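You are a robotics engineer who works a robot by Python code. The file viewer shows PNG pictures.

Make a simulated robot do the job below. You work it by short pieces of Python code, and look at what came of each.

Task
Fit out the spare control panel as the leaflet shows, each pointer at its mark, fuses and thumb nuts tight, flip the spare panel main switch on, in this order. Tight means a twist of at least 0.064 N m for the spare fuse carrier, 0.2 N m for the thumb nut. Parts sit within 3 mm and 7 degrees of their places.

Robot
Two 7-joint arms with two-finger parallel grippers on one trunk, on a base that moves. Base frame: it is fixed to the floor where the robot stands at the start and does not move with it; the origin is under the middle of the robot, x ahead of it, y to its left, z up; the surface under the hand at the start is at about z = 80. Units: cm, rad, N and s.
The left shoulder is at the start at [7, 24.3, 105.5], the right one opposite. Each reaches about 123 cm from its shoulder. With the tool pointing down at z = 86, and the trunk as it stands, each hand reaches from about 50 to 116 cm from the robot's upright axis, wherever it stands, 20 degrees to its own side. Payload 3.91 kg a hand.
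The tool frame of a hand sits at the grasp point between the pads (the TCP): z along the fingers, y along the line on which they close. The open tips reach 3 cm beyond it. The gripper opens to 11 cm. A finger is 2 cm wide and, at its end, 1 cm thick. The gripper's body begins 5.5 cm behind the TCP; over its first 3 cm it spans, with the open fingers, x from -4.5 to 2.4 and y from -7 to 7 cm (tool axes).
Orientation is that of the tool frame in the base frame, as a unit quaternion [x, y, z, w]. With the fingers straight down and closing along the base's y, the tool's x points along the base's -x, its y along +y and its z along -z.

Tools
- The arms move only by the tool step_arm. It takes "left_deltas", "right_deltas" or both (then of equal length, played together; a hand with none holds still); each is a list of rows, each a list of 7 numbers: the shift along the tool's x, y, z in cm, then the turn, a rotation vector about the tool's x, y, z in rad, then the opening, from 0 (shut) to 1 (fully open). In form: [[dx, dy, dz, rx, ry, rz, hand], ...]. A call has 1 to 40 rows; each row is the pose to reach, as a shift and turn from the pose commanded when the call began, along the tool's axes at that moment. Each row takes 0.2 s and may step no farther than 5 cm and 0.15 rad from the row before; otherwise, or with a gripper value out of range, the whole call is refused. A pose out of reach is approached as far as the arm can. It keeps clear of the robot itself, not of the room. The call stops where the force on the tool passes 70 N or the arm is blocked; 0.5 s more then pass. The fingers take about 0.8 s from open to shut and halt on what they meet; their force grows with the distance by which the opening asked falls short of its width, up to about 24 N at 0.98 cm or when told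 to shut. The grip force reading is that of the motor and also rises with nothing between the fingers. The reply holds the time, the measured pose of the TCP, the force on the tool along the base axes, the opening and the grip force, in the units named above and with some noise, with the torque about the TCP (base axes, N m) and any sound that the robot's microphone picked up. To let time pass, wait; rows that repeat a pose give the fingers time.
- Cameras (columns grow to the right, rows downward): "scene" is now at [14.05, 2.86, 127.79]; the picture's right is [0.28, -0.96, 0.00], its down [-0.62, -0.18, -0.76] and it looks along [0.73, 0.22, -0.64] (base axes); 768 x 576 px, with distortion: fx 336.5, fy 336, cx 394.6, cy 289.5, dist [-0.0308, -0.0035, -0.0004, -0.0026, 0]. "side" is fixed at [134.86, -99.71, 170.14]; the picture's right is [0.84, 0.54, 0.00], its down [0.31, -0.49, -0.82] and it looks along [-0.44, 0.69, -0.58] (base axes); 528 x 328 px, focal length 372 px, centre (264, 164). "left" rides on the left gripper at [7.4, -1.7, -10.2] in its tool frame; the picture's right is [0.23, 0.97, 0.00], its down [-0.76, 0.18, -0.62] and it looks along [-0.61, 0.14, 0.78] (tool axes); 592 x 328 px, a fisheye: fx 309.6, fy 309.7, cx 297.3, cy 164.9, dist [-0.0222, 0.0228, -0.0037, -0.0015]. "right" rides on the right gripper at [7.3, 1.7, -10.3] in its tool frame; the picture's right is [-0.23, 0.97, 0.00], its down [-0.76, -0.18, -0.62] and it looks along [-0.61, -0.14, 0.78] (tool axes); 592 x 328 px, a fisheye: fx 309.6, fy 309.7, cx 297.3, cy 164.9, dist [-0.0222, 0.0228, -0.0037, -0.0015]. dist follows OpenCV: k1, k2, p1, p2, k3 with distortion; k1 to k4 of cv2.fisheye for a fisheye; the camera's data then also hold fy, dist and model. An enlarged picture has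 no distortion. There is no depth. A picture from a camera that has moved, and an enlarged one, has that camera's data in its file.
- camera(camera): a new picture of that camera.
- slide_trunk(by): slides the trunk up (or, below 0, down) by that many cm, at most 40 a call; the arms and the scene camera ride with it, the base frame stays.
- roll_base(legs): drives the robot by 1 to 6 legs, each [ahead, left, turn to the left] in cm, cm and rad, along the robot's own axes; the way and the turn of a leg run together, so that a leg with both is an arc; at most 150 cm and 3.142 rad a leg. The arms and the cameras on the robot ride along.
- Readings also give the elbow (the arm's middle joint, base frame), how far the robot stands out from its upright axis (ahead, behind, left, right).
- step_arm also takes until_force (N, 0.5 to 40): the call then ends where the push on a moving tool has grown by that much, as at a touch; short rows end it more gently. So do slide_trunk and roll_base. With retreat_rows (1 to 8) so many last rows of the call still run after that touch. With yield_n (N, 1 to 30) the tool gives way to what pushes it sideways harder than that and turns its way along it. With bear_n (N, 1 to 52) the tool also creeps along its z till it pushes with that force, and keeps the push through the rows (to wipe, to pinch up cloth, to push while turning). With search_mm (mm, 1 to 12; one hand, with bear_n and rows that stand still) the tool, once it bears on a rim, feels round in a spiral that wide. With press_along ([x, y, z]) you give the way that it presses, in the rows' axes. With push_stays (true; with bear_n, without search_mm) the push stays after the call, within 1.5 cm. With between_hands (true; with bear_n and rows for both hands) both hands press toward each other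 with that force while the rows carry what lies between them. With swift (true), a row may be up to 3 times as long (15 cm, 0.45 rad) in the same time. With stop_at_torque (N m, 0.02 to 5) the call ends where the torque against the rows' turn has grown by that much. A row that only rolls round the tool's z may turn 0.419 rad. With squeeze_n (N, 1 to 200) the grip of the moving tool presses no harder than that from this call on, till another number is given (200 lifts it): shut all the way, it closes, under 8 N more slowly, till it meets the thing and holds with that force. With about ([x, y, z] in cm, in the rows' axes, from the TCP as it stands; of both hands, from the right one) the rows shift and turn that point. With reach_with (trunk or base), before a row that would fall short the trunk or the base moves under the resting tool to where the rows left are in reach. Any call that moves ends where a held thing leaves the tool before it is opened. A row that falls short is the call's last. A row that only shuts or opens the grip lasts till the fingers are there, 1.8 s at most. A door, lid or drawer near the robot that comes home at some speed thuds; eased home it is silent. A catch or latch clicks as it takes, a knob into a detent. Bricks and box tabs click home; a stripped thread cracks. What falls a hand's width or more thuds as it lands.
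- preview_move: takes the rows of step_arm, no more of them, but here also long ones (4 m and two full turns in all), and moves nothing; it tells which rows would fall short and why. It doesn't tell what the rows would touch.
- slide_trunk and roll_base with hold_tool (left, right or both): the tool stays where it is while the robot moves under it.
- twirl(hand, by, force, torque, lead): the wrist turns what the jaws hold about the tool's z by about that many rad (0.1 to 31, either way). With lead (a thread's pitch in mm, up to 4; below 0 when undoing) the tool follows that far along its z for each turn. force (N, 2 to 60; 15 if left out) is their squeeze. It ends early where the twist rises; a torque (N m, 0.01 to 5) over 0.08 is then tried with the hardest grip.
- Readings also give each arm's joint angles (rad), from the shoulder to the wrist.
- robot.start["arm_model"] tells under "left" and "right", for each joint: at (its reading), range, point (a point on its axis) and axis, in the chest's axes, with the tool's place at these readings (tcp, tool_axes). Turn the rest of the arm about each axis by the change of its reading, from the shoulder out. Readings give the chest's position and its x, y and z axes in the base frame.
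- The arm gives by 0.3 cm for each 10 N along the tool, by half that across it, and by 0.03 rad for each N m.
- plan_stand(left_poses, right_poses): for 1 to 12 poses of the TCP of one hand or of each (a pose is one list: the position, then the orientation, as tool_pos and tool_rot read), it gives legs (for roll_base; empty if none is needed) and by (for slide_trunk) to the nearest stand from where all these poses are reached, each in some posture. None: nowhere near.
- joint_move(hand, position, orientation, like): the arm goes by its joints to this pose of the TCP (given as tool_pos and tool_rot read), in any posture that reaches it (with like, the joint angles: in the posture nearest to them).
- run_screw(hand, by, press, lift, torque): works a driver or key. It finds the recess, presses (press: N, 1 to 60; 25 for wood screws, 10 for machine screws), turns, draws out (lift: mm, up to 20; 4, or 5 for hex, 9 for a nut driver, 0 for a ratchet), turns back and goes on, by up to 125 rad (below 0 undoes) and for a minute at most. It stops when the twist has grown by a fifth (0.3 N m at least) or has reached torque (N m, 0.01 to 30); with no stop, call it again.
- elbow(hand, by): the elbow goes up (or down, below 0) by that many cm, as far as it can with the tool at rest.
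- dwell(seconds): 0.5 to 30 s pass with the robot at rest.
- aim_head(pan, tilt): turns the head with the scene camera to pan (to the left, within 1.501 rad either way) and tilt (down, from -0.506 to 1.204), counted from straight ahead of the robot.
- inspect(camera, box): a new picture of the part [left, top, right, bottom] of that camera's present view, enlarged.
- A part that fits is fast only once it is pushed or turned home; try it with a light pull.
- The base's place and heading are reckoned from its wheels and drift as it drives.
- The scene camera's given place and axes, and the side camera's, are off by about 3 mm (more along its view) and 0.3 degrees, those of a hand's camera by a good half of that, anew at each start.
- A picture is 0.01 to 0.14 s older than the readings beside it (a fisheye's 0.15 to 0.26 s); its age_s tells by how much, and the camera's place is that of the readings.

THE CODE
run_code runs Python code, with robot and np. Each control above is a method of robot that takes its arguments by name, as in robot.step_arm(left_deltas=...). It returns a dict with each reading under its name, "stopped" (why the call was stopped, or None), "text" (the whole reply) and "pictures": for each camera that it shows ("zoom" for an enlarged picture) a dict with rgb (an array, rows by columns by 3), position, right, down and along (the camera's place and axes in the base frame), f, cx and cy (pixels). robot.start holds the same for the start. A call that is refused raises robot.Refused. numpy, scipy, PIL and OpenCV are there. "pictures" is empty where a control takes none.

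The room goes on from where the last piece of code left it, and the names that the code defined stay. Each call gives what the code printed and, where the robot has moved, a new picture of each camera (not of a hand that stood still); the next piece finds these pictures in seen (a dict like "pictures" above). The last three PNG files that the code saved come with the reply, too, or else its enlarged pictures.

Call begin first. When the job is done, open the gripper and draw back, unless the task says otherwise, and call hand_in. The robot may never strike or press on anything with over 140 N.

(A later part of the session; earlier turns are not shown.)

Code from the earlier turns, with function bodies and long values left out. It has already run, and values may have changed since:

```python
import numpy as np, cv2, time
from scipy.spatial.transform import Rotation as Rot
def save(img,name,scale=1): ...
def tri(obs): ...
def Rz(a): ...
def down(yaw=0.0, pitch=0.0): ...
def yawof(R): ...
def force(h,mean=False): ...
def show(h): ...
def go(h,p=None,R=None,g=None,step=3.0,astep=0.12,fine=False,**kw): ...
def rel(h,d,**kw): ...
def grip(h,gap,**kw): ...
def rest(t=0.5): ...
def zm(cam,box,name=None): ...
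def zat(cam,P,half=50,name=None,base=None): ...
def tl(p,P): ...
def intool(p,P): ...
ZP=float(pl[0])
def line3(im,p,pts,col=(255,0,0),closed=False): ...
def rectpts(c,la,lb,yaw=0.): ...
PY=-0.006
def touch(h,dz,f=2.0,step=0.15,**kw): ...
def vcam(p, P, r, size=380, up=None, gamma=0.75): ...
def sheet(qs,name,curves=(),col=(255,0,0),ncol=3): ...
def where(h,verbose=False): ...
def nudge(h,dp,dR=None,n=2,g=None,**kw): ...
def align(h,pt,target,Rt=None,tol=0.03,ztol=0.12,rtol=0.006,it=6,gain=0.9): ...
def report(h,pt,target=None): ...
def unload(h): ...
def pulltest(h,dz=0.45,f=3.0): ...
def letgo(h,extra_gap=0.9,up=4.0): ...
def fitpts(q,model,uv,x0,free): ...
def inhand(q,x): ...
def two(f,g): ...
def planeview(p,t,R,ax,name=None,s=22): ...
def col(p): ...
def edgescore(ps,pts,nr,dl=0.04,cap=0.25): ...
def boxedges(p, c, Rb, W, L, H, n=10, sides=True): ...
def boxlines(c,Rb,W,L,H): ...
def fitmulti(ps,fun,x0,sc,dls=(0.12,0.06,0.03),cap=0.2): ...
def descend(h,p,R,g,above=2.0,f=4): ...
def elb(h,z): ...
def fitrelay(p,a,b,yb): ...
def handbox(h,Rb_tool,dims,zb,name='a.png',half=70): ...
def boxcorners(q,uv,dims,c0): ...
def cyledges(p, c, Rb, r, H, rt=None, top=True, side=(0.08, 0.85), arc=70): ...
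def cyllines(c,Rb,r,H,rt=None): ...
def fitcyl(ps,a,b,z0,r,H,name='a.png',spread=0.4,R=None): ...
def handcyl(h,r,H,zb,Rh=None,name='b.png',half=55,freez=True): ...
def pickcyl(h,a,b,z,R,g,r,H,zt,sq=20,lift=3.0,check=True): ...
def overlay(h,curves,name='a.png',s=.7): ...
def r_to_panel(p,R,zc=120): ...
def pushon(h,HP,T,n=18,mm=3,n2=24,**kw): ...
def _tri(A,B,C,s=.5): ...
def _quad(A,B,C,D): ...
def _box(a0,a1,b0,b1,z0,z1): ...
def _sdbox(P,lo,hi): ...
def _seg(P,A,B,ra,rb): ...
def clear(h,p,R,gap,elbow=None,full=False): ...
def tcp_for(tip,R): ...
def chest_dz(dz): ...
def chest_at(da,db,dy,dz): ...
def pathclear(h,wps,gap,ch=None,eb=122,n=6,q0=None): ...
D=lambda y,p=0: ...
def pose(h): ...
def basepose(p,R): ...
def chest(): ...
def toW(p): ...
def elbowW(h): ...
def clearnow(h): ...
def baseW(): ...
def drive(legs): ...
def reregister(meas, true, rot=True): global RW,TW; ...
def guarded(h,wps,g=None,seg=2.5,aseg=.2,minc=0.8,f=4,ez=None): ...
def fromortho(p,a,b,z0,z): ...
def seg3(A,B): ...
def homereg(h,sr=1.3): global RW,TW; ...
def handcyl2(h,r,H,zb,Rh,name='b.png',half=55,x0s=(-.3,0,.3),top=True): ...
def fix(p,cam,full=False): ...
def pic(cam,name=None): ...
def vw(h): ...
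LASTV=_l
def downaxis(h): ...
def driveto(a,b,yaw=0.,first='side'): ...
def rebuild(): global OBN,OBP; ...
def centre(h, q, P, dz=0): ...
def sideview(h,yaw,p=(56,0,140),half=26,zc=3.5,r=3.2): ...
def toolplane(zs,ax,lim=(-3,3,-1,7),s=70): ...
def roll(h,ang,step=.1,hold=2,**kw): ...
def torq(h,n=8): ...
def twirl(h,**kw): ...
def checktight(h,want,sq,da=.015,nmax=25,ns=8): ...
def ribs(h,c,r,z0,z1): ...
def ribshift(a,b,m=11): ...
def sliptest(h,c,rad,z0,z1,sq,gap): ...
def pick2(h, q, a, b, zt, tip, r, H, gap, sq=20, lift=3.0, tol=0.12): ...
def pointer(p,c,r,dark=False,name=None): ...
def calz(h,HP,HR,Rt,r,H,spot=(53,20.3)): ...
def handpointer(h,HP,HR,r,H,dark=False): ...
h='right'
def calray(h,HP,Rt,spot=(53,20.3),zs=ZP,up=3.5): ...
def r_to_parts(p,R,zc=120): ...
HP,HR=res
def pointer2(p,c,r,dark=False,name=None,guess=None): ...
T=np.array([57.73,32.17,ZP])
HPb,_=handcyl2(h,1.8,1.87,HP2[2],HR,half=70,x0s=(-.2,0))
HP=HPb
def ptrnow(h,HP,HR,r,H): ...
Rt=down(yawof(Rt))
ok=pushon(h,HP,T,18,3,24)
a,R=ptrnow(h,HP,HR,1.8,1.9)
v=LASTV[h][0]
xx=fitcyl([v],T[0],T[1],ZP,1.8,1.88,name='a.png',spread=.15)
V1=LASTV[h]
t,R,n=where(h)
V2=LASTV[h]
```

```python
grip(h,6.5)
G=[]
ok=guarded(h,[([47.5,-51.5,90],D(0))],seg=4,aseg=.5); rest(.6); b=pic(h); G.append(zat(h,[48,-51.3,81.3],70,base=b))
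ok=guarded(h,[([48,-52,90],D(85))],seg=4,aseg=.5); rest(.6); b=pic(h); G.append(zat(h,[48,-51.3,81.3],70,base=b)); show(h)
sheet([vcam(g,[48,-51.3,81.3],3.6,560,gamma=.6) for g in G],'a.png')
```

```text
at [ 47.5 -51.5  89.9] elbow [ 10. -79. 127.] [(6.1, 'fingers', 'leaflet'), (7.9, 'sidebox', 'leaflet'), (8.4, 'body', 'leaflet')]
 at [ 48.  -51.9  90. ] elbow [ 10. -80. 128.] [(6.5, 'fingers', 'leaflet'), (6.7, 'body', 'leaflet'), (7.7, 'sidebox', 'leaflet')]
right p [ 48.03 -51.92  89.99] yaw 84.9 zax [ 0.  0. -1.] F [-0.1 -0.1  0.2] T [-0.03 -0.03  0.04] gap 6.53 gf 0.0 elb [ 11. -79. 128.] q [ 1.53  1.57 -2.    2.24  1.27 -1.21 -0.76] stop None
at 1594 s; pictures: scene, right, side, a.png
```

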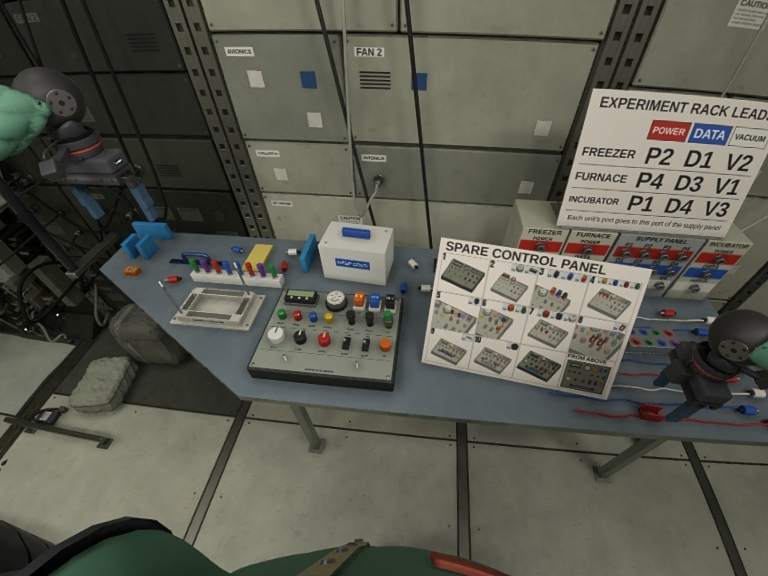

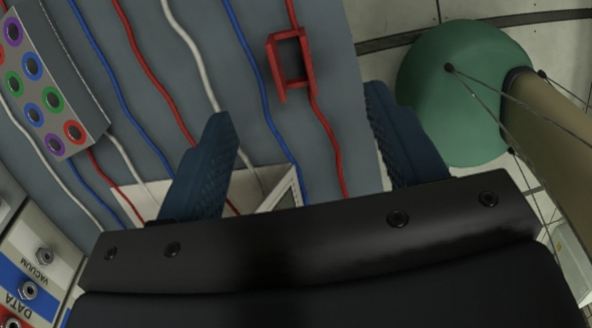

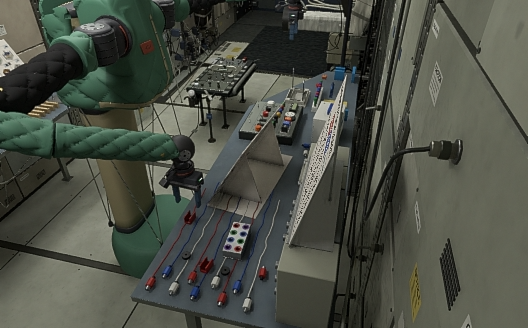

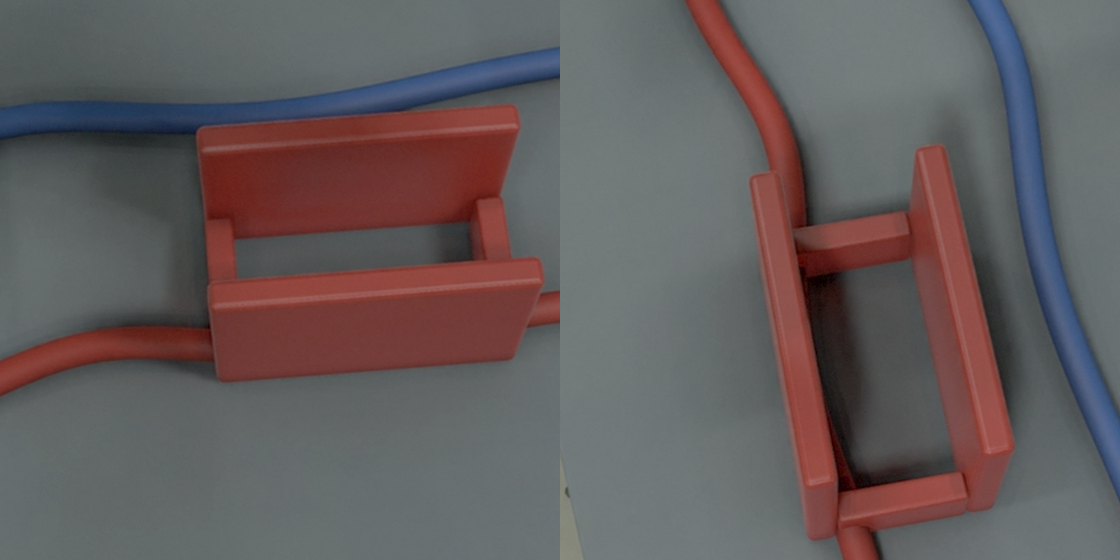

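```python
Q=[vcam(g,[48,-51.3,81.3],3.6,560,gamma=.6) for g in G]
pts=[tri([(Q[0],*a),(Q[1],*b)]) for a,b in [((211,292),(203,175)),((541,266),(259,483)),((199,136),(372,148)),((518,114),(437,450))]]
for p_ in pts: print(p_[0].round(2),p_[1])
def guardsegs(o,L,W,H,tw,hb):
    # o: camera place in the guard's frame (x along the length, origin at the bottom centre). Returns edges that show well
    S=[]; C=lambda x,y,z:np.array([x,y,z],float)
    for s in(-1,1):
        yo,yi=s*W/2,s*(W/2-tw); near_out=s*o[1]>W/2; see_in=s*o[1]<W/2-tw
        if not near_out: S.append((C(-L/2,yo,H),C(L/2,yo,H)))
        else: S.append((C(-L/2,yo,0),C(L/2,yo,0)))
        if not see_in: S.append((C(-L/2,yi,H),C(L/2,yi,H)))
        for e in(-1,1):
            if e*o[0]<L/2: S.append((C(e*L/2,yo,H),C(e*L/2,yi,H)))
            if e*o[0]>L/2+1:
                S.append((C(e*L/2,yo if not near_out else yi,hb+.1),C(e*L/2,yo if not near_out else yi,H)))
            else:
                if near_out: S.append((C(e*L/2,yo,.1),C(e*L/2,yo,H)))
                if see_in: S.append((C(e*L/2,yi,hb+.3),C(e*L/2,yi,H)))
    for e in(-1,1):
        if e*o[0]>L/2+1: S.append((C(e*L/2,-W/2,0),C(e*L/2,W/2,0)))
    return S
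def guardedges(p,c,Rb,L,W,H,tw=.35,hb=.7,hide=False):
    c=np.array(c,float); o=Rb.T@(p['position']-c); pts=[];nr=[]
    for a,b in guardsegs(o,L,W,H,tw,hb):
        ln=np.linalg.norm(b-a); n=max(3,int(ln*4)); m=min(.35,.12/ln); t=np.linspace(m,1-m,n)[:,None]
        P=a+(b-a)*t; N=np.cross(b-a,P-o); N/=np.linalg.norm(N,axis=1)[:,None]; pts.append(P); nr.append(N)
    return c+np.vstack(pts)@Rb.T, np.vstack(nr)@Rb.T
def guardlines(p,c,Rb,L,W,H,tw=.35,hb=.7):
    o=Rb.T@(p['position']-np.array(c)); return [np.array(c)+np.array(s)@Rb.T for s in guardsegs(o,L,W,H,tw,hb)]
P4=np.array([p_[0] for p_ in pts]); c4=P4.mean(0); ax=(P4[0]-P4[1]+P4[2]-P4[3])/2; y4=np.arctan2(ax[1],ax[0]); print(c4,np.linalg.norm(ax),np.degrees(y4))
XG=[]
for g in G:
    xg,s=fitmulti([g],lambda p,x:guardedges(p,[x[0],x[1],80.15],Rz(x[2]),x[3],x[4],x[5],x[6]),[c4[0],c4[1],y4,np.linalg.norm(ax),2.4,c4[2]-80.15,.35],[.1,.1,.03,.1,.1,.1,.03]); print(xg.round(3),s); XG.append(xg)
ims=[]
for q,xg in zip(Q,XG):
    im=q['rgb'].copy()
    for l in guardlines(q,[xg[0],xg[1],80.15],Rz(xg[2]),*xg[3:]): line3(im,q,l,(255,255,0))
    ims.append(im)
save(np.hstack(ims),'a.png')
```

```text
[ 47.32 -50.37  82.97] [0.019, 0.019]
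[ 46.92 -54.23  83.02] [0.018, 0.018]
[ 49.39 -50.56  82.91] [0.015, 0.015]
[ 48.93 -54.43  83.03] [0.006, 0.006]
[ 48.141 -52.396  82.983] 3.891053576665665 83.74134139413636
[ 48.143 -52.382   1.477   3.963   2.377   2.793   0.325] 0.9477645754814148
[ 48.123 -52.402   1.467   3.873   2.402   2.883   0.361] 0.90777987241745
at 1594 s; pictures: a.png
```

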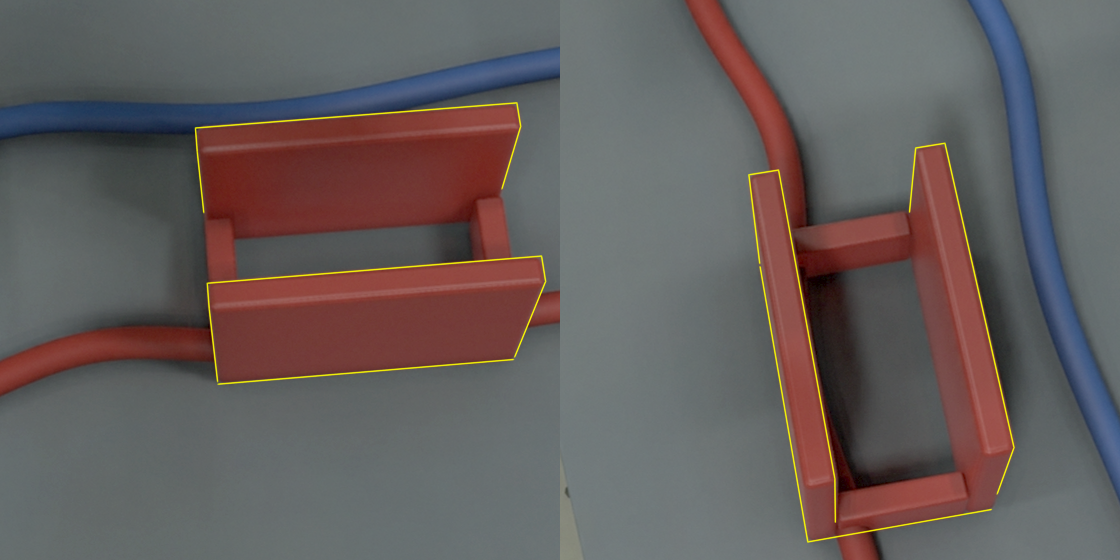

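```python
GD=[3.93,2.39,2.85,.345]
def fitguard(g,c,yaw,zt,name='a.png'):
    best=max((fitmulti([g],lambda p,x:guardedges(p,[x[0],x[1],zt+x[3]],Rz(x[2]),*GD),[c[0]+da,c[1]+db,yaw,0],[.1,.1,.03,.05],dls=(.2,.1,.05,.03)) for da,db in[(0,0),(.25,0),(-.25,0),(0,.25),(0,-.25)]),key=lambda t:t[1]); xg,s=best
    print(' guard',xg[:2].round(3),'yaw %.2f'%np.degrees(xg[2]),'z0 %.2f'%(zt+xg[3]),'score %.2f'%s)
    q=vcam(g,[xg[0],xg[1],zt+1.4],3.4,440,gamma=.6); sheet([q],name,guardlines(q,[xg[0],xg[1],zt+xg[3]],Rz(xg[2]),*GD),col=(255,255,0)); return np.array([xg[0],xg[1],zt+xg[3]]),xg[2]
def handguard(h,HP,HR,name='b.png',freez=False):
    b=pic(h); z=zat(h,tl(b,np.array(HP)-[0,0,1.4]),75,base=b); t,R=z['tool']
    def geo(x): return np.array(HP)+[x[0],x[1],x[4]],Rot.from_rotvec([0,x[2],x[3]]).as_matrix()@HR
    def fun(p,x):
        c,Rh=geo(x); return guardedges(p,t+R@c,R@Rh,*GD)
    x,s=max((fitmulti([z],fun,[x0,0,0,0,0],[.1,.08,.02,.02,.08 if freez else 1e-6]) for x0 in(-.15,0,.15)),key=lambda t:t[1]); c,Rh=geo(x)
    print(' in hand',c.round(3),'extra tilt/turn',np.degrees(x[2:4]).round(2),'score %.2f'%s)
    q=vcam(z,tl(z,np.array(HP)-[0,0,1.4]),3.4,440,up=-R[:,0],gamma=.6); sheet([q],name,guardlines(q,t+R@c,R@Rh,*GD),col=(255,255,0)); return c,Rh
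grip(h,4.0); b=pic(h); g=zat(h,[48.1,-52.4,81.5],70,base=b); cg,yg=fitguard(g,[48.13,-52.39],1.47,80.15)
t,R=g['tool']; e=cg+[0,0,4.0]-t; dR=Rot.from_matrix(down(yg)@R.T).as_rotvec(); nudge(h,[e[0],e[1],0],dR); rr=touch(h,-e[2],3,.3); rest(.5); show(h)
b=pic(h); g=zat(h,cg+[0,0,1.4],80,base=b); cg,yg=fitguard(g,cg,yg,80.15); print(intool(g,cg).round(2),np.degrees(yg-yawof(g['tool'][1])))
```

```text
guard [ 48.139 -52.325] yaw 84.09 z0 80.21 score 0.88
right p [ 48.19 -52.37  84.1 ] yaw 84.4 zax [-0.002 -0.001 -1.   ] F [0.6 0.8 0.7] T [ 0.01 -0.    0.  ] gap 4.04 gf 0.1 elb [ 13. -79. 127.] q [ 1.44  1.52 -2.02  2.17  1.21 -1.1  -0.73] stop None
 guard [ 48.18  -52.358] yaw 84.23 z0 80.01 score 0.92
[ 0.01 -0.01  4.1 ] -0.008412119191024718
at 1601 s; pictures: scene, right, side, a.png
```

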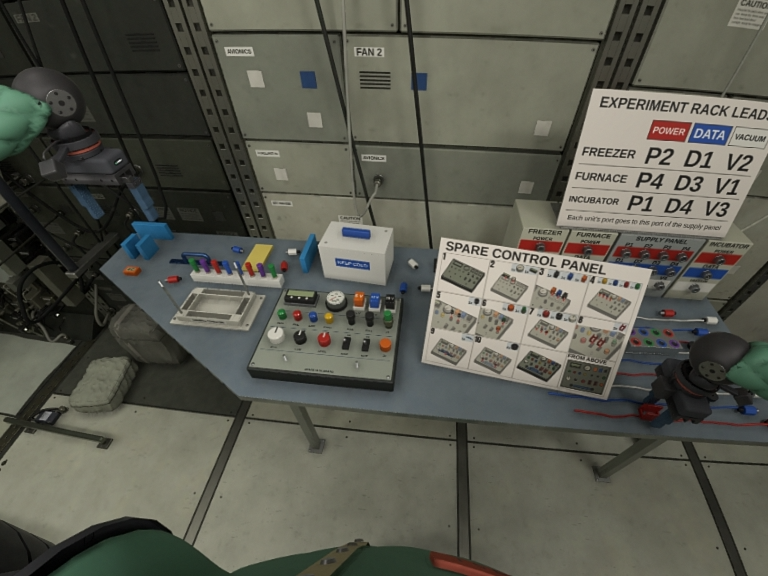

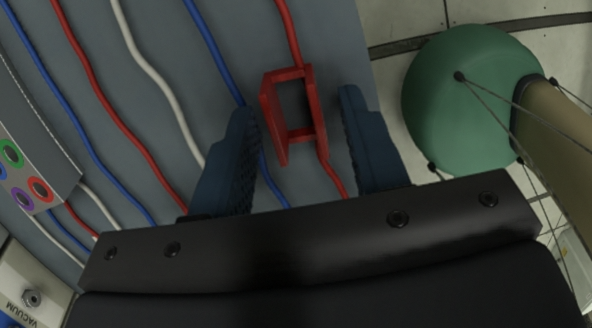

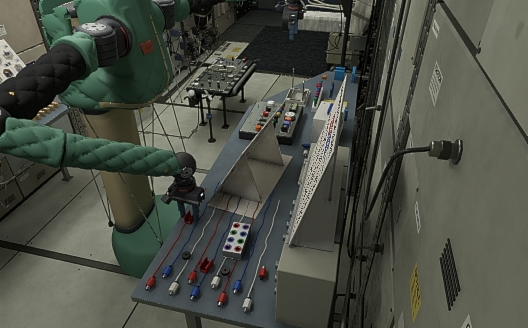

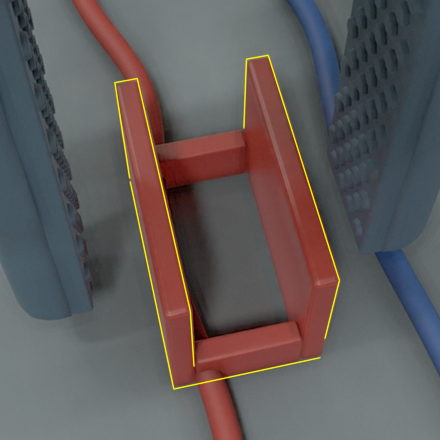

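```python
c=intool(g,cg); grip(h,0,squeeze_n=20); show(h); Rg=pic(h)['tool'][1]; HR=Rg.T@Rz(yawof(Rg)); touch(h,-3,6,.25); rest(.5)
HP,HR1=handguard(h,c,HR,'a.png')
Rt=Rz(PY)@HR1.T; print(np.degrees(yawof(Rt)),Rt[:,2].round(3))
rel(h,[0,-1,8]); r_to_panel([53,20.3,0],down(PY)); go(h,[53,20.3,94],down(PY),step=2,until_force=5); rest(.5)
HP,HR1=handguard(h,HP,HR,'b.png'); show(h)
```

```text
right p [ 48.17 -52.33  84.16] yaw 84.4 zax [-0.001 -0.003 -1.   ] F [-0.3  0.6  0.4] T [-0.06  0.06  0.01] gap 2.36 gf 18.5 elb [ 13. -79. 127.] q [ 1.44  1.52 -2.02  2.17  1.2  -1.1  -0.73] stop None
 in hand [0.026 0.044 4.104] extra tilt/turn [ 0.69 -0.  ] score 0.88
-0.34506119996805584 [ 0.008 -0.001 -1.   ]
 in hand [0.052 0.051 4.104] extra tilt/turn [3.04 0.32] score 0.82
right p [52.95 19.95 93.98] yaw -0.3 zax [-0.002 -0.002 -1.   ] F [ 0.2 -0.1 -0.7] T [ 0.01 -0.04  0.02] gap 2.36 gf 19.0 elb [ 62. -26. 131.] q [ 1.63  0.08 -1.94  1.92  1.5  -1.2   1.85] stop None
at 1624 s; pictures: scene, right, side, a.png, b.png
```

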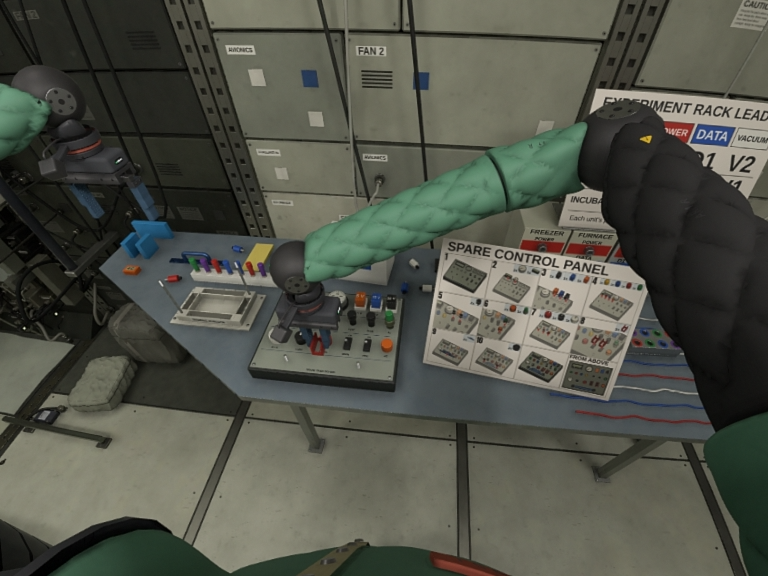

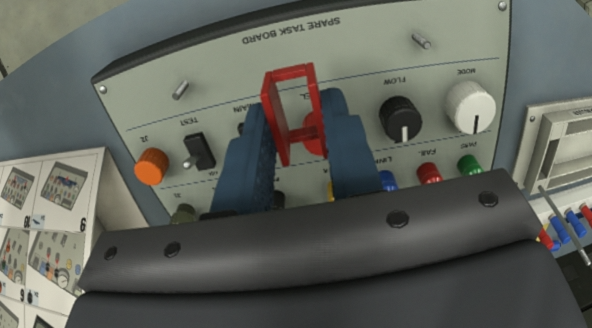

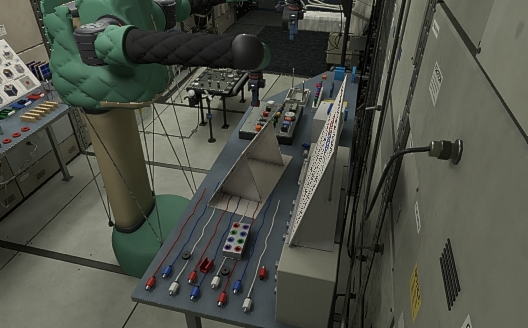

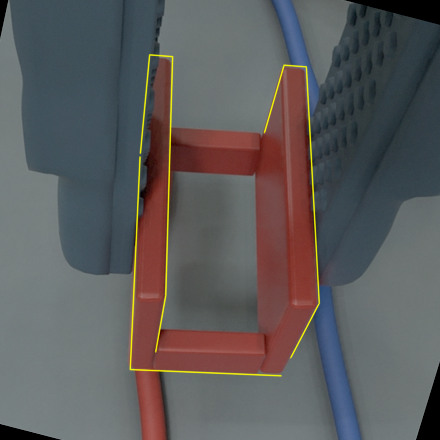

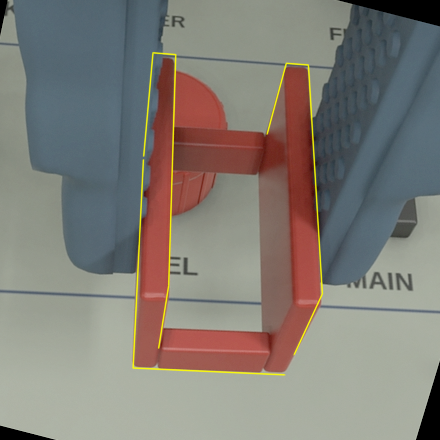

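```python
Rt=Rz(PY)@HR.T; HP=np.array([.03,.047,4.104])
HP2=calray(h,HP,Rt,spot=(52.5,20.3),up=4.5)
T=np.array([57.626,15.449,ZP])
go(h,T+[-.4,0,4.6]-Rt@HP2,Rt,step=1.5,until_force=3); elb(h,134)
e=align(h,HP2,T+[-.4,0,4.0],Rt,tol=.05,ztol=.2,it=4)
t,R=LASTV[h][0]['tool']; v=LASTV[h][0]; q=vcam(v,[57.4,15.45,87],4,600,gamma=.6)
sheet([q],'a.png',[rectpts([T[0],T[1],85.18],3.1,1.55,PY)]+guardlines(q,t+R@HP2,R@HR,*GD),col=(255,255,0))
```

```text
note: stopped in row 18 (right hand): the force on the tool changed by as much as was asked; the commanded pose now lies on the row's line, as far along as the tool got
 part z 84.359 HP [0.03  0.047 4.104] -> [0.038 0.049 4.088] scale 0.9989 n 6 F [ 0.1  0.1 -0.4]
 align n 13 err [-0.149  0.007 -0.308] rot [ 0.05 -0.03  0.05]
 align n 13 err [ 0.044 -0.048 -0.038] rot [ 0.04 -0.02  0.05]
 align n 13 err [ 0.014 -0.018  0.011] rot [ 0.04 -0.02  0.05]
at 1639 s; pictures: scene, right, side, a.png
```

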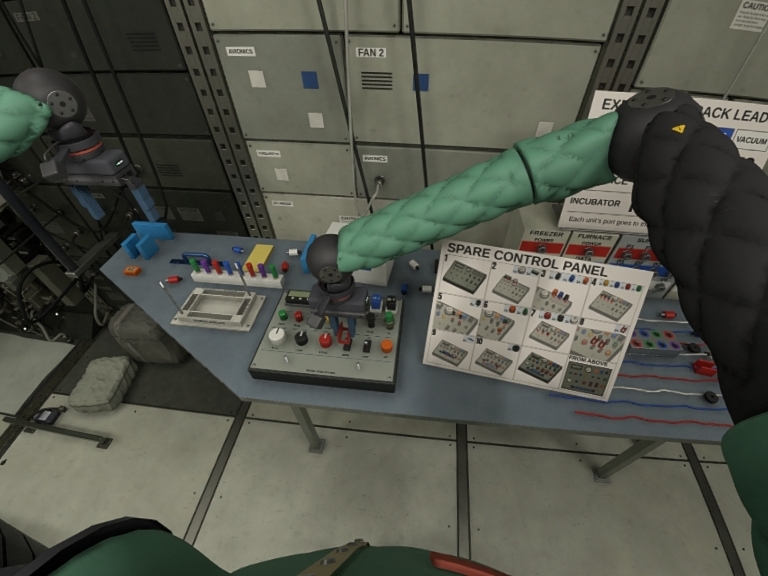

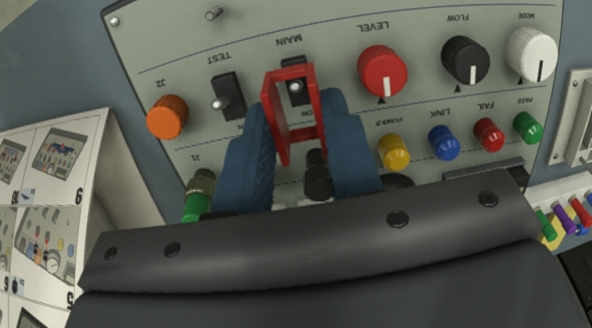

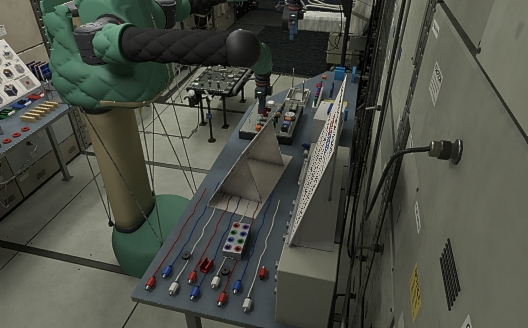

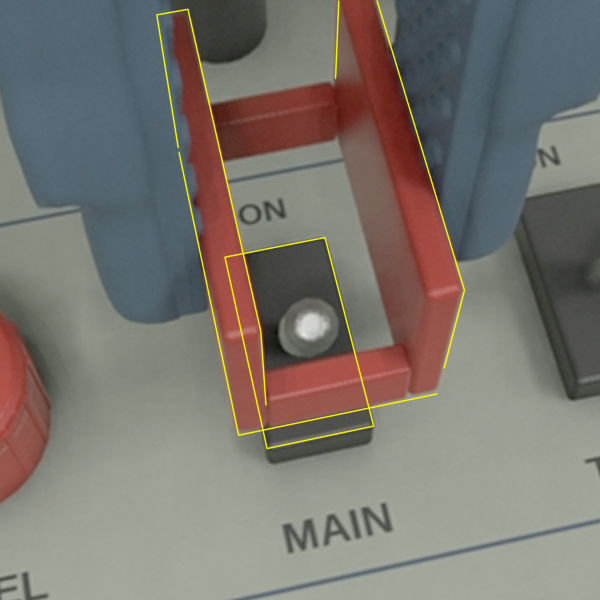

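```python
HP=HP2
rr=touch(h,2.3,1.5,.2); e=align(h,HP,T+[0,0,1.1],Rt,tol=.03,ztol=.1,it=6); print(force(h,True))
t,R=LASTV[h][0]['tool']; v=LASTV[h][0]; q=vcam(v,[57.4,15.45,86],3.6,600,gamma=.6)
sheet([q],'a.png',[rectpts([T[0],T[1],85.18],3.1,1.55,PY)]+guardlines(q,t+R@HP,R@HR,*GD),col=(255,255,0))
```

```text
align n 12 err [ 0.403  0.118 -0.593] rot [ 0.05 -0.03  0.06]
 align n 11 err [-0.014  0.04   0.02 ] rot [ 0.05 -0.04  0.06]
 align n 12 err [-0.01   0.038  0.021] rot [ 0.05 -0.04  0.06]
 align n 11 err [-0.011 -0.044 -0.004] rot [ 0.05 -0.02  0.06]
 align n 11 err [ 0.076 -0.018 -0.035] rot [ 0.05 -0.02  0.06]
 align n 11 err [-0.03  -0.012  0.037] rot [ 0.05 -0.02  0.06]
 align n 11 err [0.052 0.015 0.009] rot [ 0.06 -0.02  0.06]
[ 0.12  -0.177 -0.11 ]
at 1649 s; pictures: scene, right, side, a.png
```

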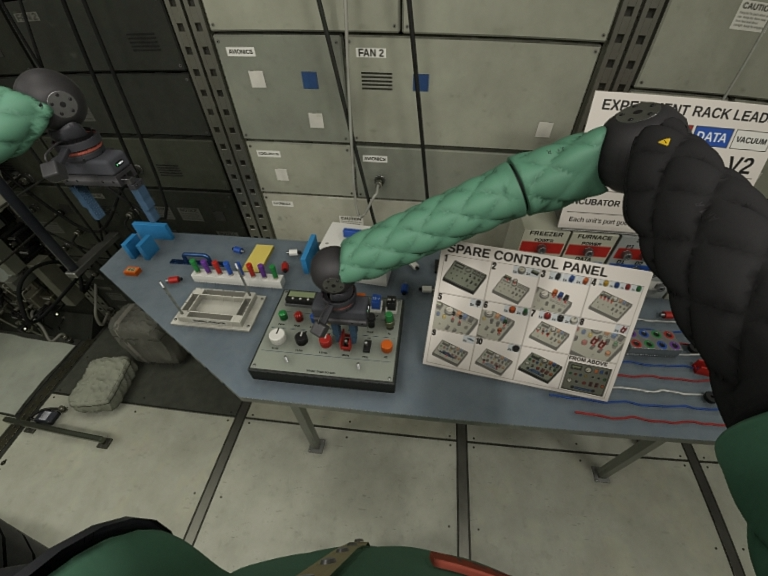

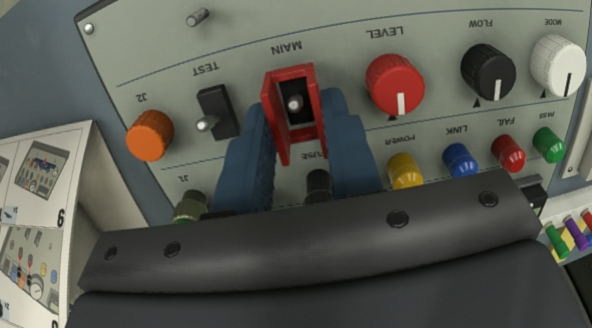

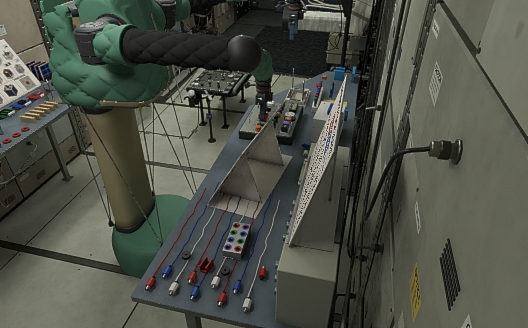

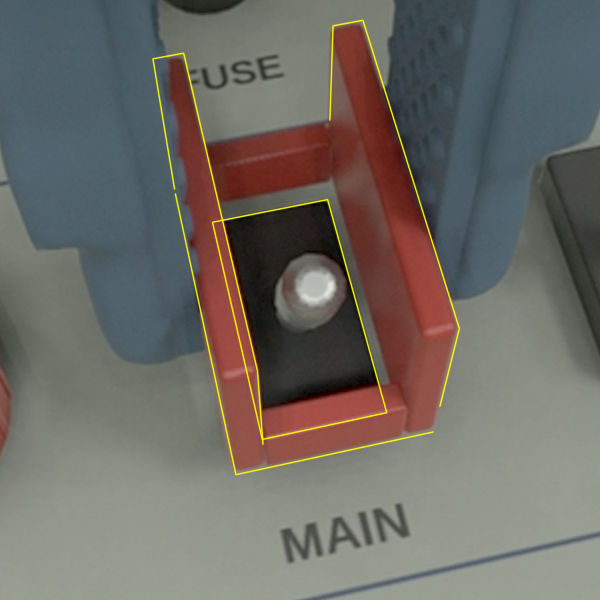

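```python
rr=touch(h,1.2,2.5,.08); P=report(h,HP,T)
ok=pushon(h,HP,T,18,2,24); print(ok); show(h)
t,R=LASTV[h][0]['tool']; v=LASTV[h][0]; q=vcam(v,[57.4,15.45,85.5],3.6,520,gamma=.6)
sheet([q],'a.png',guardlines(q,T,Rz(PY),*GD),col=(255,255,0))
```

```text
note: stopped in row 13 (right hand): the force on the tool changed by as much as was asked; the commanded pose now lies on the row's line, as far along as the tool got
 part [57.652 15.467 84.71 ] off [0.026 0.018 0.335] n 11 F [-0.5 -1.  -0.5] T [-0.07  0.03 -0.01] gap 2.36
  bear: the right tool went since the first touch: [-0.01, -0.05, 0.03] | heard: snap | stopped in row 8 (right hand): it sank and bears again, or is held from two sides; the commanded pose is now the measured one
 part [57.622 15.428 84.38 ] off [-0.004 -0.021  0.006] n 11 F [-1.5 -1.3  0.2] T [ 0.02 -0.05 -0.01] gap 2.36
True
right p [57.67 15.36 88.69] yaw -0.4 zax [-0.004 -0.001 -1.   ] F [-1.6 -0.8 -0.6] T [ 0.02 -0.05 -0.01] gap 2.36 gf 18.2 elb [ 61. -29. 131.] q [ 1.62  0.13 -2.05  1.87  1.47 -1.1   1.75] stop None
at 1655 s; pictures: scene, right, side, a.png
```

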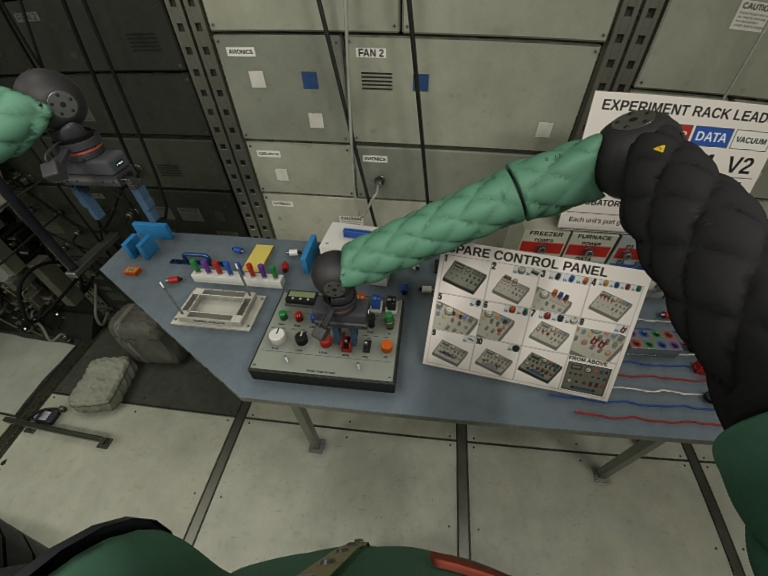

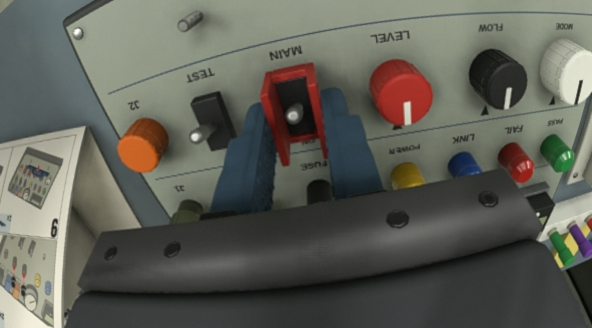

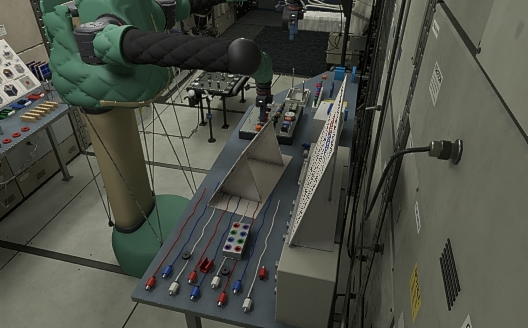

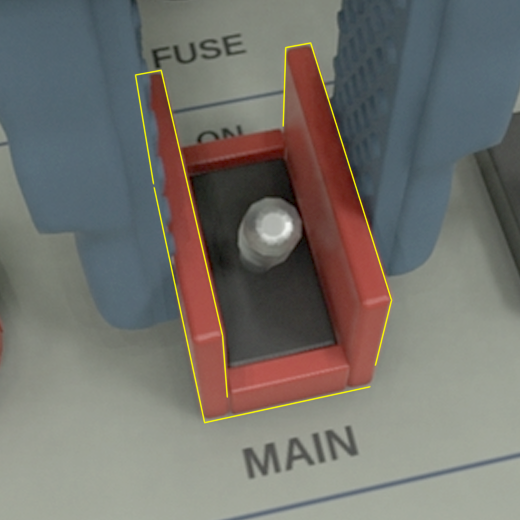

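```python
print(pulltest(h)); unload(h); letgo(h,0.9,5.0)
r_to_parts([60,-70.5,98],D(82)); elb(h,127); grip(h,4.0)
ok=guarded(h,[([61,-70.5,90],D(82))],seg=4,aseg=.5); rest(.6); b=pic(h); g=zat(h,[61.3,-70.5,81.5],70,base=b); show(h)
sheet([vcam(g,[61.3,-70.5,81.5],4,500,gamma=.6)],'b.png')
cg,yg=fitguard(g,[61.3,-70.5],np.radians(82),80.15)
```

```text
pull: F0 [-1.6 -1.1  0.1] stopped dz 0.00 F [-1.2 -0.1 -1.4]
True
 at [ 61.  -70.6  89.8] elbow [ 14. -79. 127.] [(5.2, 'fingers', 'block'), (11.7, 'body', 'block'), (11.7, 'sidebox', 'block')]
right p [ 60.97 -70.6   89.87] yaw 82.0 zax [ 0.003 -0.001 -1.   ] F [-0.  -0.4  0.3] T [-0.03  0.01 -0.03] gap 3.95 gf 0.1 elb [ 15. -79. 127.] q [ 1.41  1.49 -1.8   1.74  1.49 -1.19 -1.16] stop None
 guard [ 61.041 -70.44 ] yaw 79.12 z0 80.01 score 0.95
at 1679 s; pictures: scene, right, side, b.png, a.png
```

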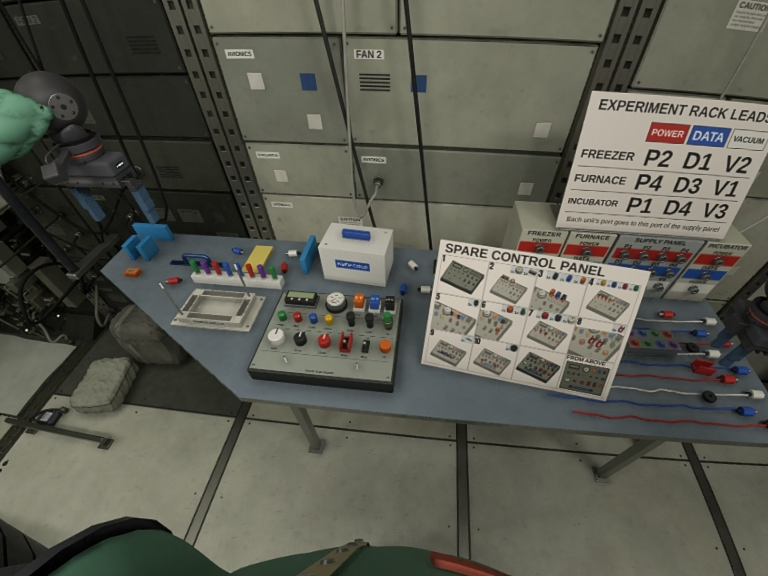

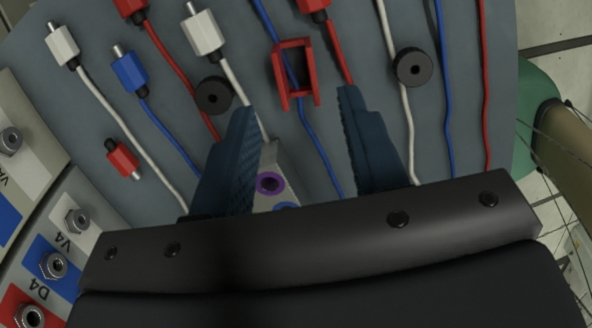

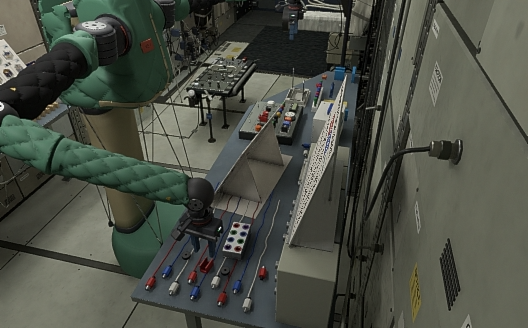

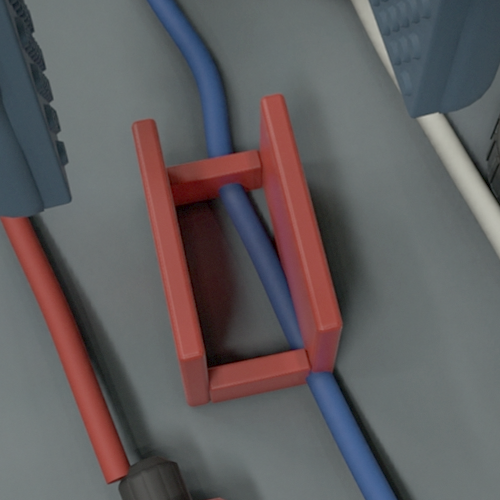

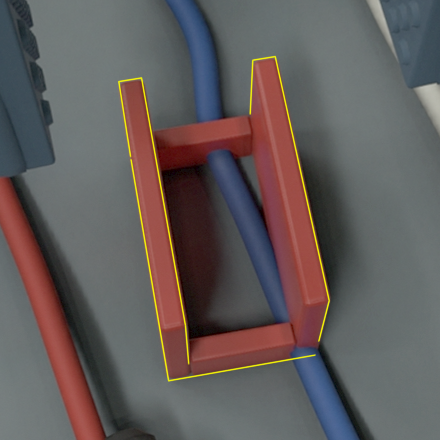

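```python
t,R=g['tool']; e=cg+[0,0,4.1]-t; dR=Rot.from_matrix(down(yg)@R.T).as_rotvec(); nudge(h,[e[0],e[1],0],dR); rr=touch(h,-e[2],3,.3); rest(.5); show(h)
b=pic(h); g=zat(h,cg+[0,0,1.4],80,base=b); cg,yg=fitguard(g,cg,yg,80.1); c=intool(g,cg); print(c.round(2),np.degrees(yg-yawof(g['tool'][1])))
if np.hypot(*c[:2])>.12: centre(h,g,cg); rest(.5)
grip(h,0,squeeze_n=20); show(h); Rg=pic(h)['tool'][1]; HR=Rg.T@Rz(yawof(Rg)); rr=touch(h,-3,2.5,.2); rest(.5); show(h)
HP,HR1=handguard(h,[0,0,c[2]],HR,'a.png')
```

```text
right p [ 61.  -70.7  84.3] yaw 79.2 zax [-0.003  0.001 -1.   ] F [-0.4 -0.3 -0.4] T [-0.   -0.01 -0.02] gap 3.95 gf 0.1 elb [ 17. -79. 126.] q [ 1.33  1.44 -1.82  1.69  1.48 -1.09 -1.12] stop None
 guard [ 61.157 -70.482] yaw 79.53 z0 80.18 score 0.94
[-0.1   0.03  4.25] 0.48180152064277376
right p [ 60.96 -70.72  84.29] yaw 79.4 zax [-0.004 -0.    -1.   ] F [-0.4  0.1  0. ] T [ 0.01 -0.01  0.03] gap 2.38 gf 18.6 elb [ 17. -79. 126.] q [ 1.33  1.44 -1.82  1.69  1.48 -1.1  -1.12] stop None
right p [ 61.02 -70.55  87.25] yaw 79.4 zax [-0.004 -0.    -1.   ] F [ 0.2 -0.4 -0.2] T [-0.01 -0.02  0.  ] gap 2.38 gf 18.3 elb [ 16. -79. 127.] q [ 1.35  1.47 -1.78  1.71  1.48 -1.15 -1.12] stop None
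 in hand [-0.051  0.027  4.255] extra tilt/turn [ 1.23 -0.03] score 0.94
at 1690 s; pictures: scene, right, side, a.png
```

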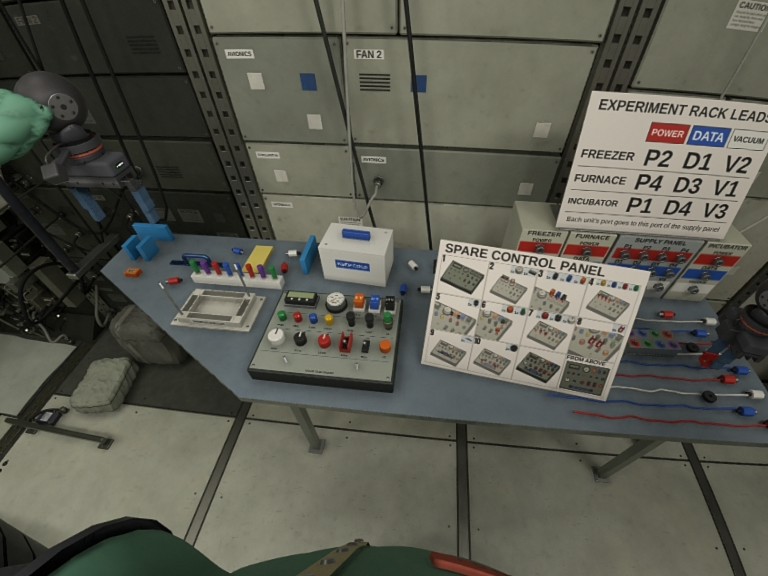

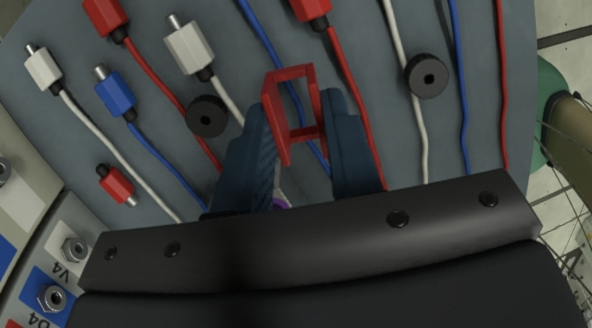

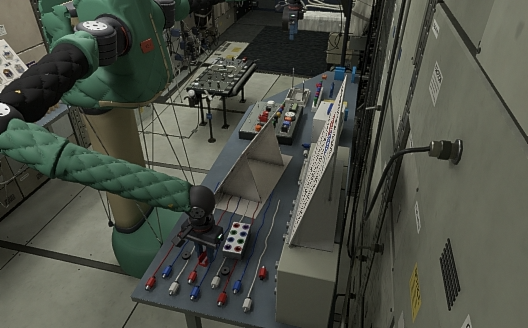

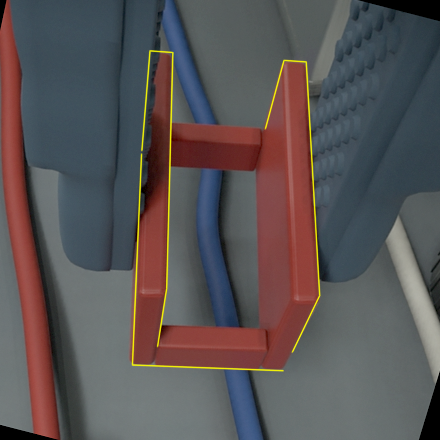

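```python
Rt=Rz(PY)@HR.T
rel(h,[0,0,8]); r_to_panel([53,20.3,0],Rt); go(h,[53,20.3,94],Rt,step=2,until_force=5); rest(.5)
HP2=calray(h,HP,Rt,spot=(52.5,20.3),up=4.8)
T=np.array([57.596,10.85,ZP]); elb(h,135)
go(h,np.array([52.5,20.3,ZP+5.2])-Rt@HP2,Rt,step=1.5); go(h,T+[-.4,0,5.2]-Rt@HP2,Rt,step=1.5,until_force=3); elb(h,135)
HPb,_=handguard(h,HP2,HR,'b.png')
e=align(h,HP2,T+[-.4,0,4.0],Rt,tol=.06,ztol=.2,it=4); print(clearnow(h))
t,R=LASTV[h][0]['tool']; v=LASTV[h][0]; q=vcam(v,[57.4,T[1],87],4,600,gamma=.6)
sheet([q],'a.png',[rectpts([T[0],T[1],85.18],3.1,1.55,PY)]+guardlines(q,t+R@HP2,R@HR,*GD),col=(255,255,0))
```

```text
note: stopped in row 20 (right hand): the force on the tool changed by as much as was asked; the commanded pose now lies on the row's line, as far along as the tool got
 part z 84.290 HP [-0.051  0.027  4.255] -> [-0.01   0.036  4.17 ] scale 0.9942 n 5 F [ 0.1  0.  -0.3]
 in hand [-0.035  0.042  4.17 ] extra tilt/turn [-0.44  0.19] score 0.81
 align n 14 err [ 0.074 -0.099 -0.911] rot [ 0.25 -0.44 -0.07]
 align n 14 err [ 0.035 -0.1    0.004] rot [-0.25 -0.06 -0.09]
 align n 14 err [0.002 0.02  0.08 ] rot [-0.25 -0.07 -0.08]
[(10.8, 'body', 'leaflet'), (12.1, 'sidebox', 'leaflet'), (12.3, 'fingers', 'leaflet')]
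at 1727 s; pictures: scene, right, side, b.png, a.png
```

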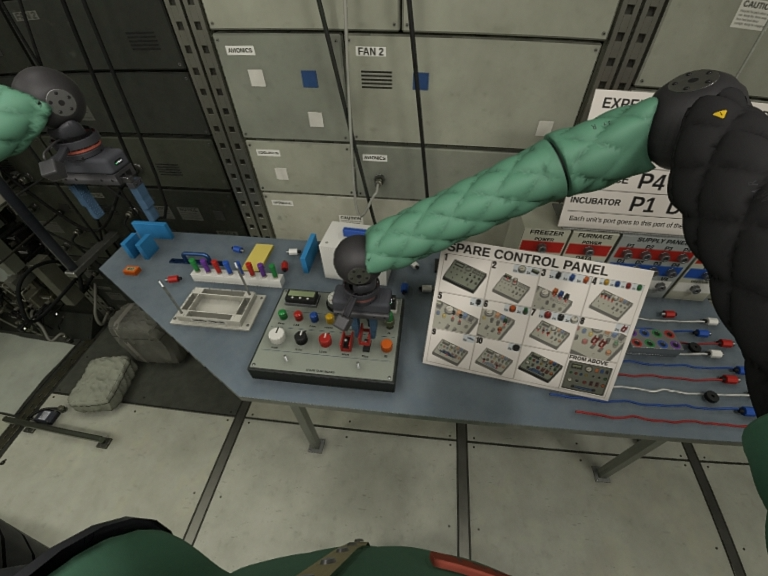

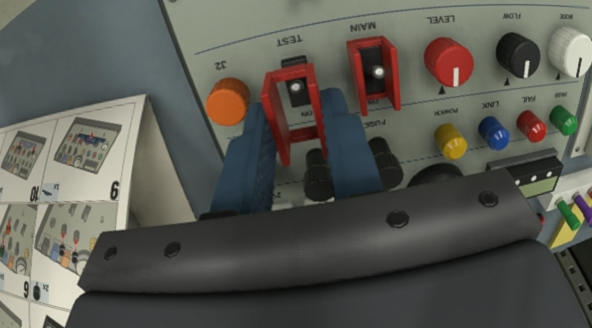

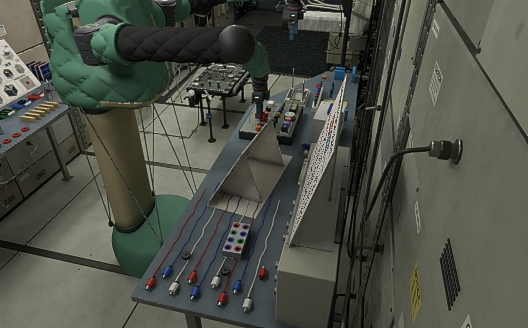

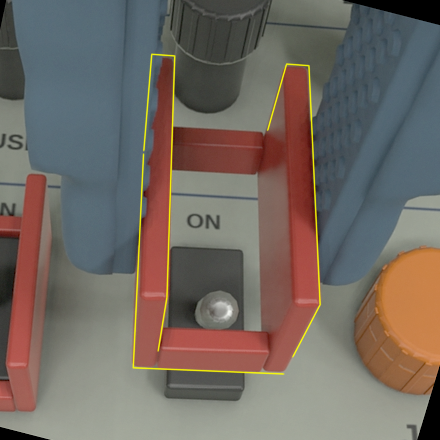

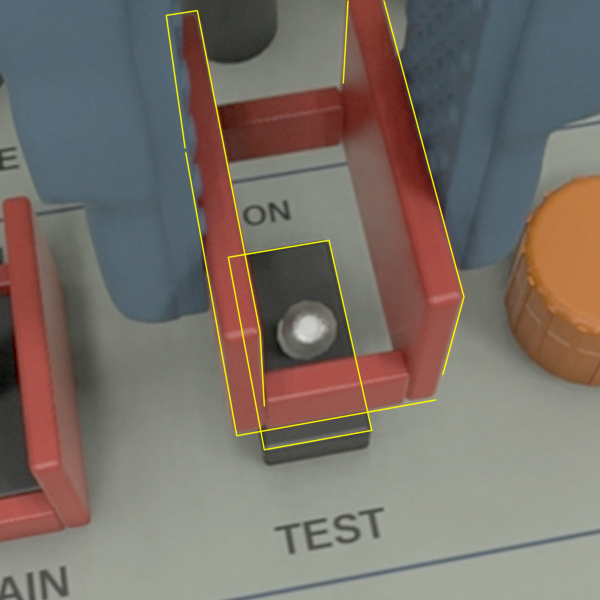

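```python
HP=np.array([-.02,.042,4.17])
rr=touch(h,2.3,1.5,.2); e=align(h,HP,T+[0,0,1.1],Rt,tol=.045,ztol=.1,it=6); print(force(h,True))
rr=touch(h,1.2,2.5,.08); P=report(h,HP,T)
if P[2]-T[2]<0.6:
    ok=pushon(h,HP,T,18,2,24); print(ok); show(h)
t,R=LASTV[h][0]['tool']; v=LASTV[h][0]; q=vcam(v,[57.4,T[1],85.5],3.6,520,gamma=.6)
sheet([q],'a.png',guardlines(q,T,Rz(PY),*GD),col=(255,255,0))
```

```text
align n 12 err [ 0.332  0.089 -0.612] rot [-0.26 -0.08 -0.08]
 align n 11 err [ 0.034 -0.005 -0.051] rot [ 0.28 -0.08 -0.09]
[-0.189  0.411 -0.76 ]
  note: stopped in row 8 (right hand): the force on the tool changed by as much as was asked; the commanded pose now lies on the row's line, as far along as the tool got
 part [57.546 10.789 85.082] off [-0.05  -0.061  0.707] n 11 F [ 0.1  0.1 -0.1] T [0.01 0.02 0.  ] gap 2.38
at 1734 s; pictures: scene, right, side, a.png
```

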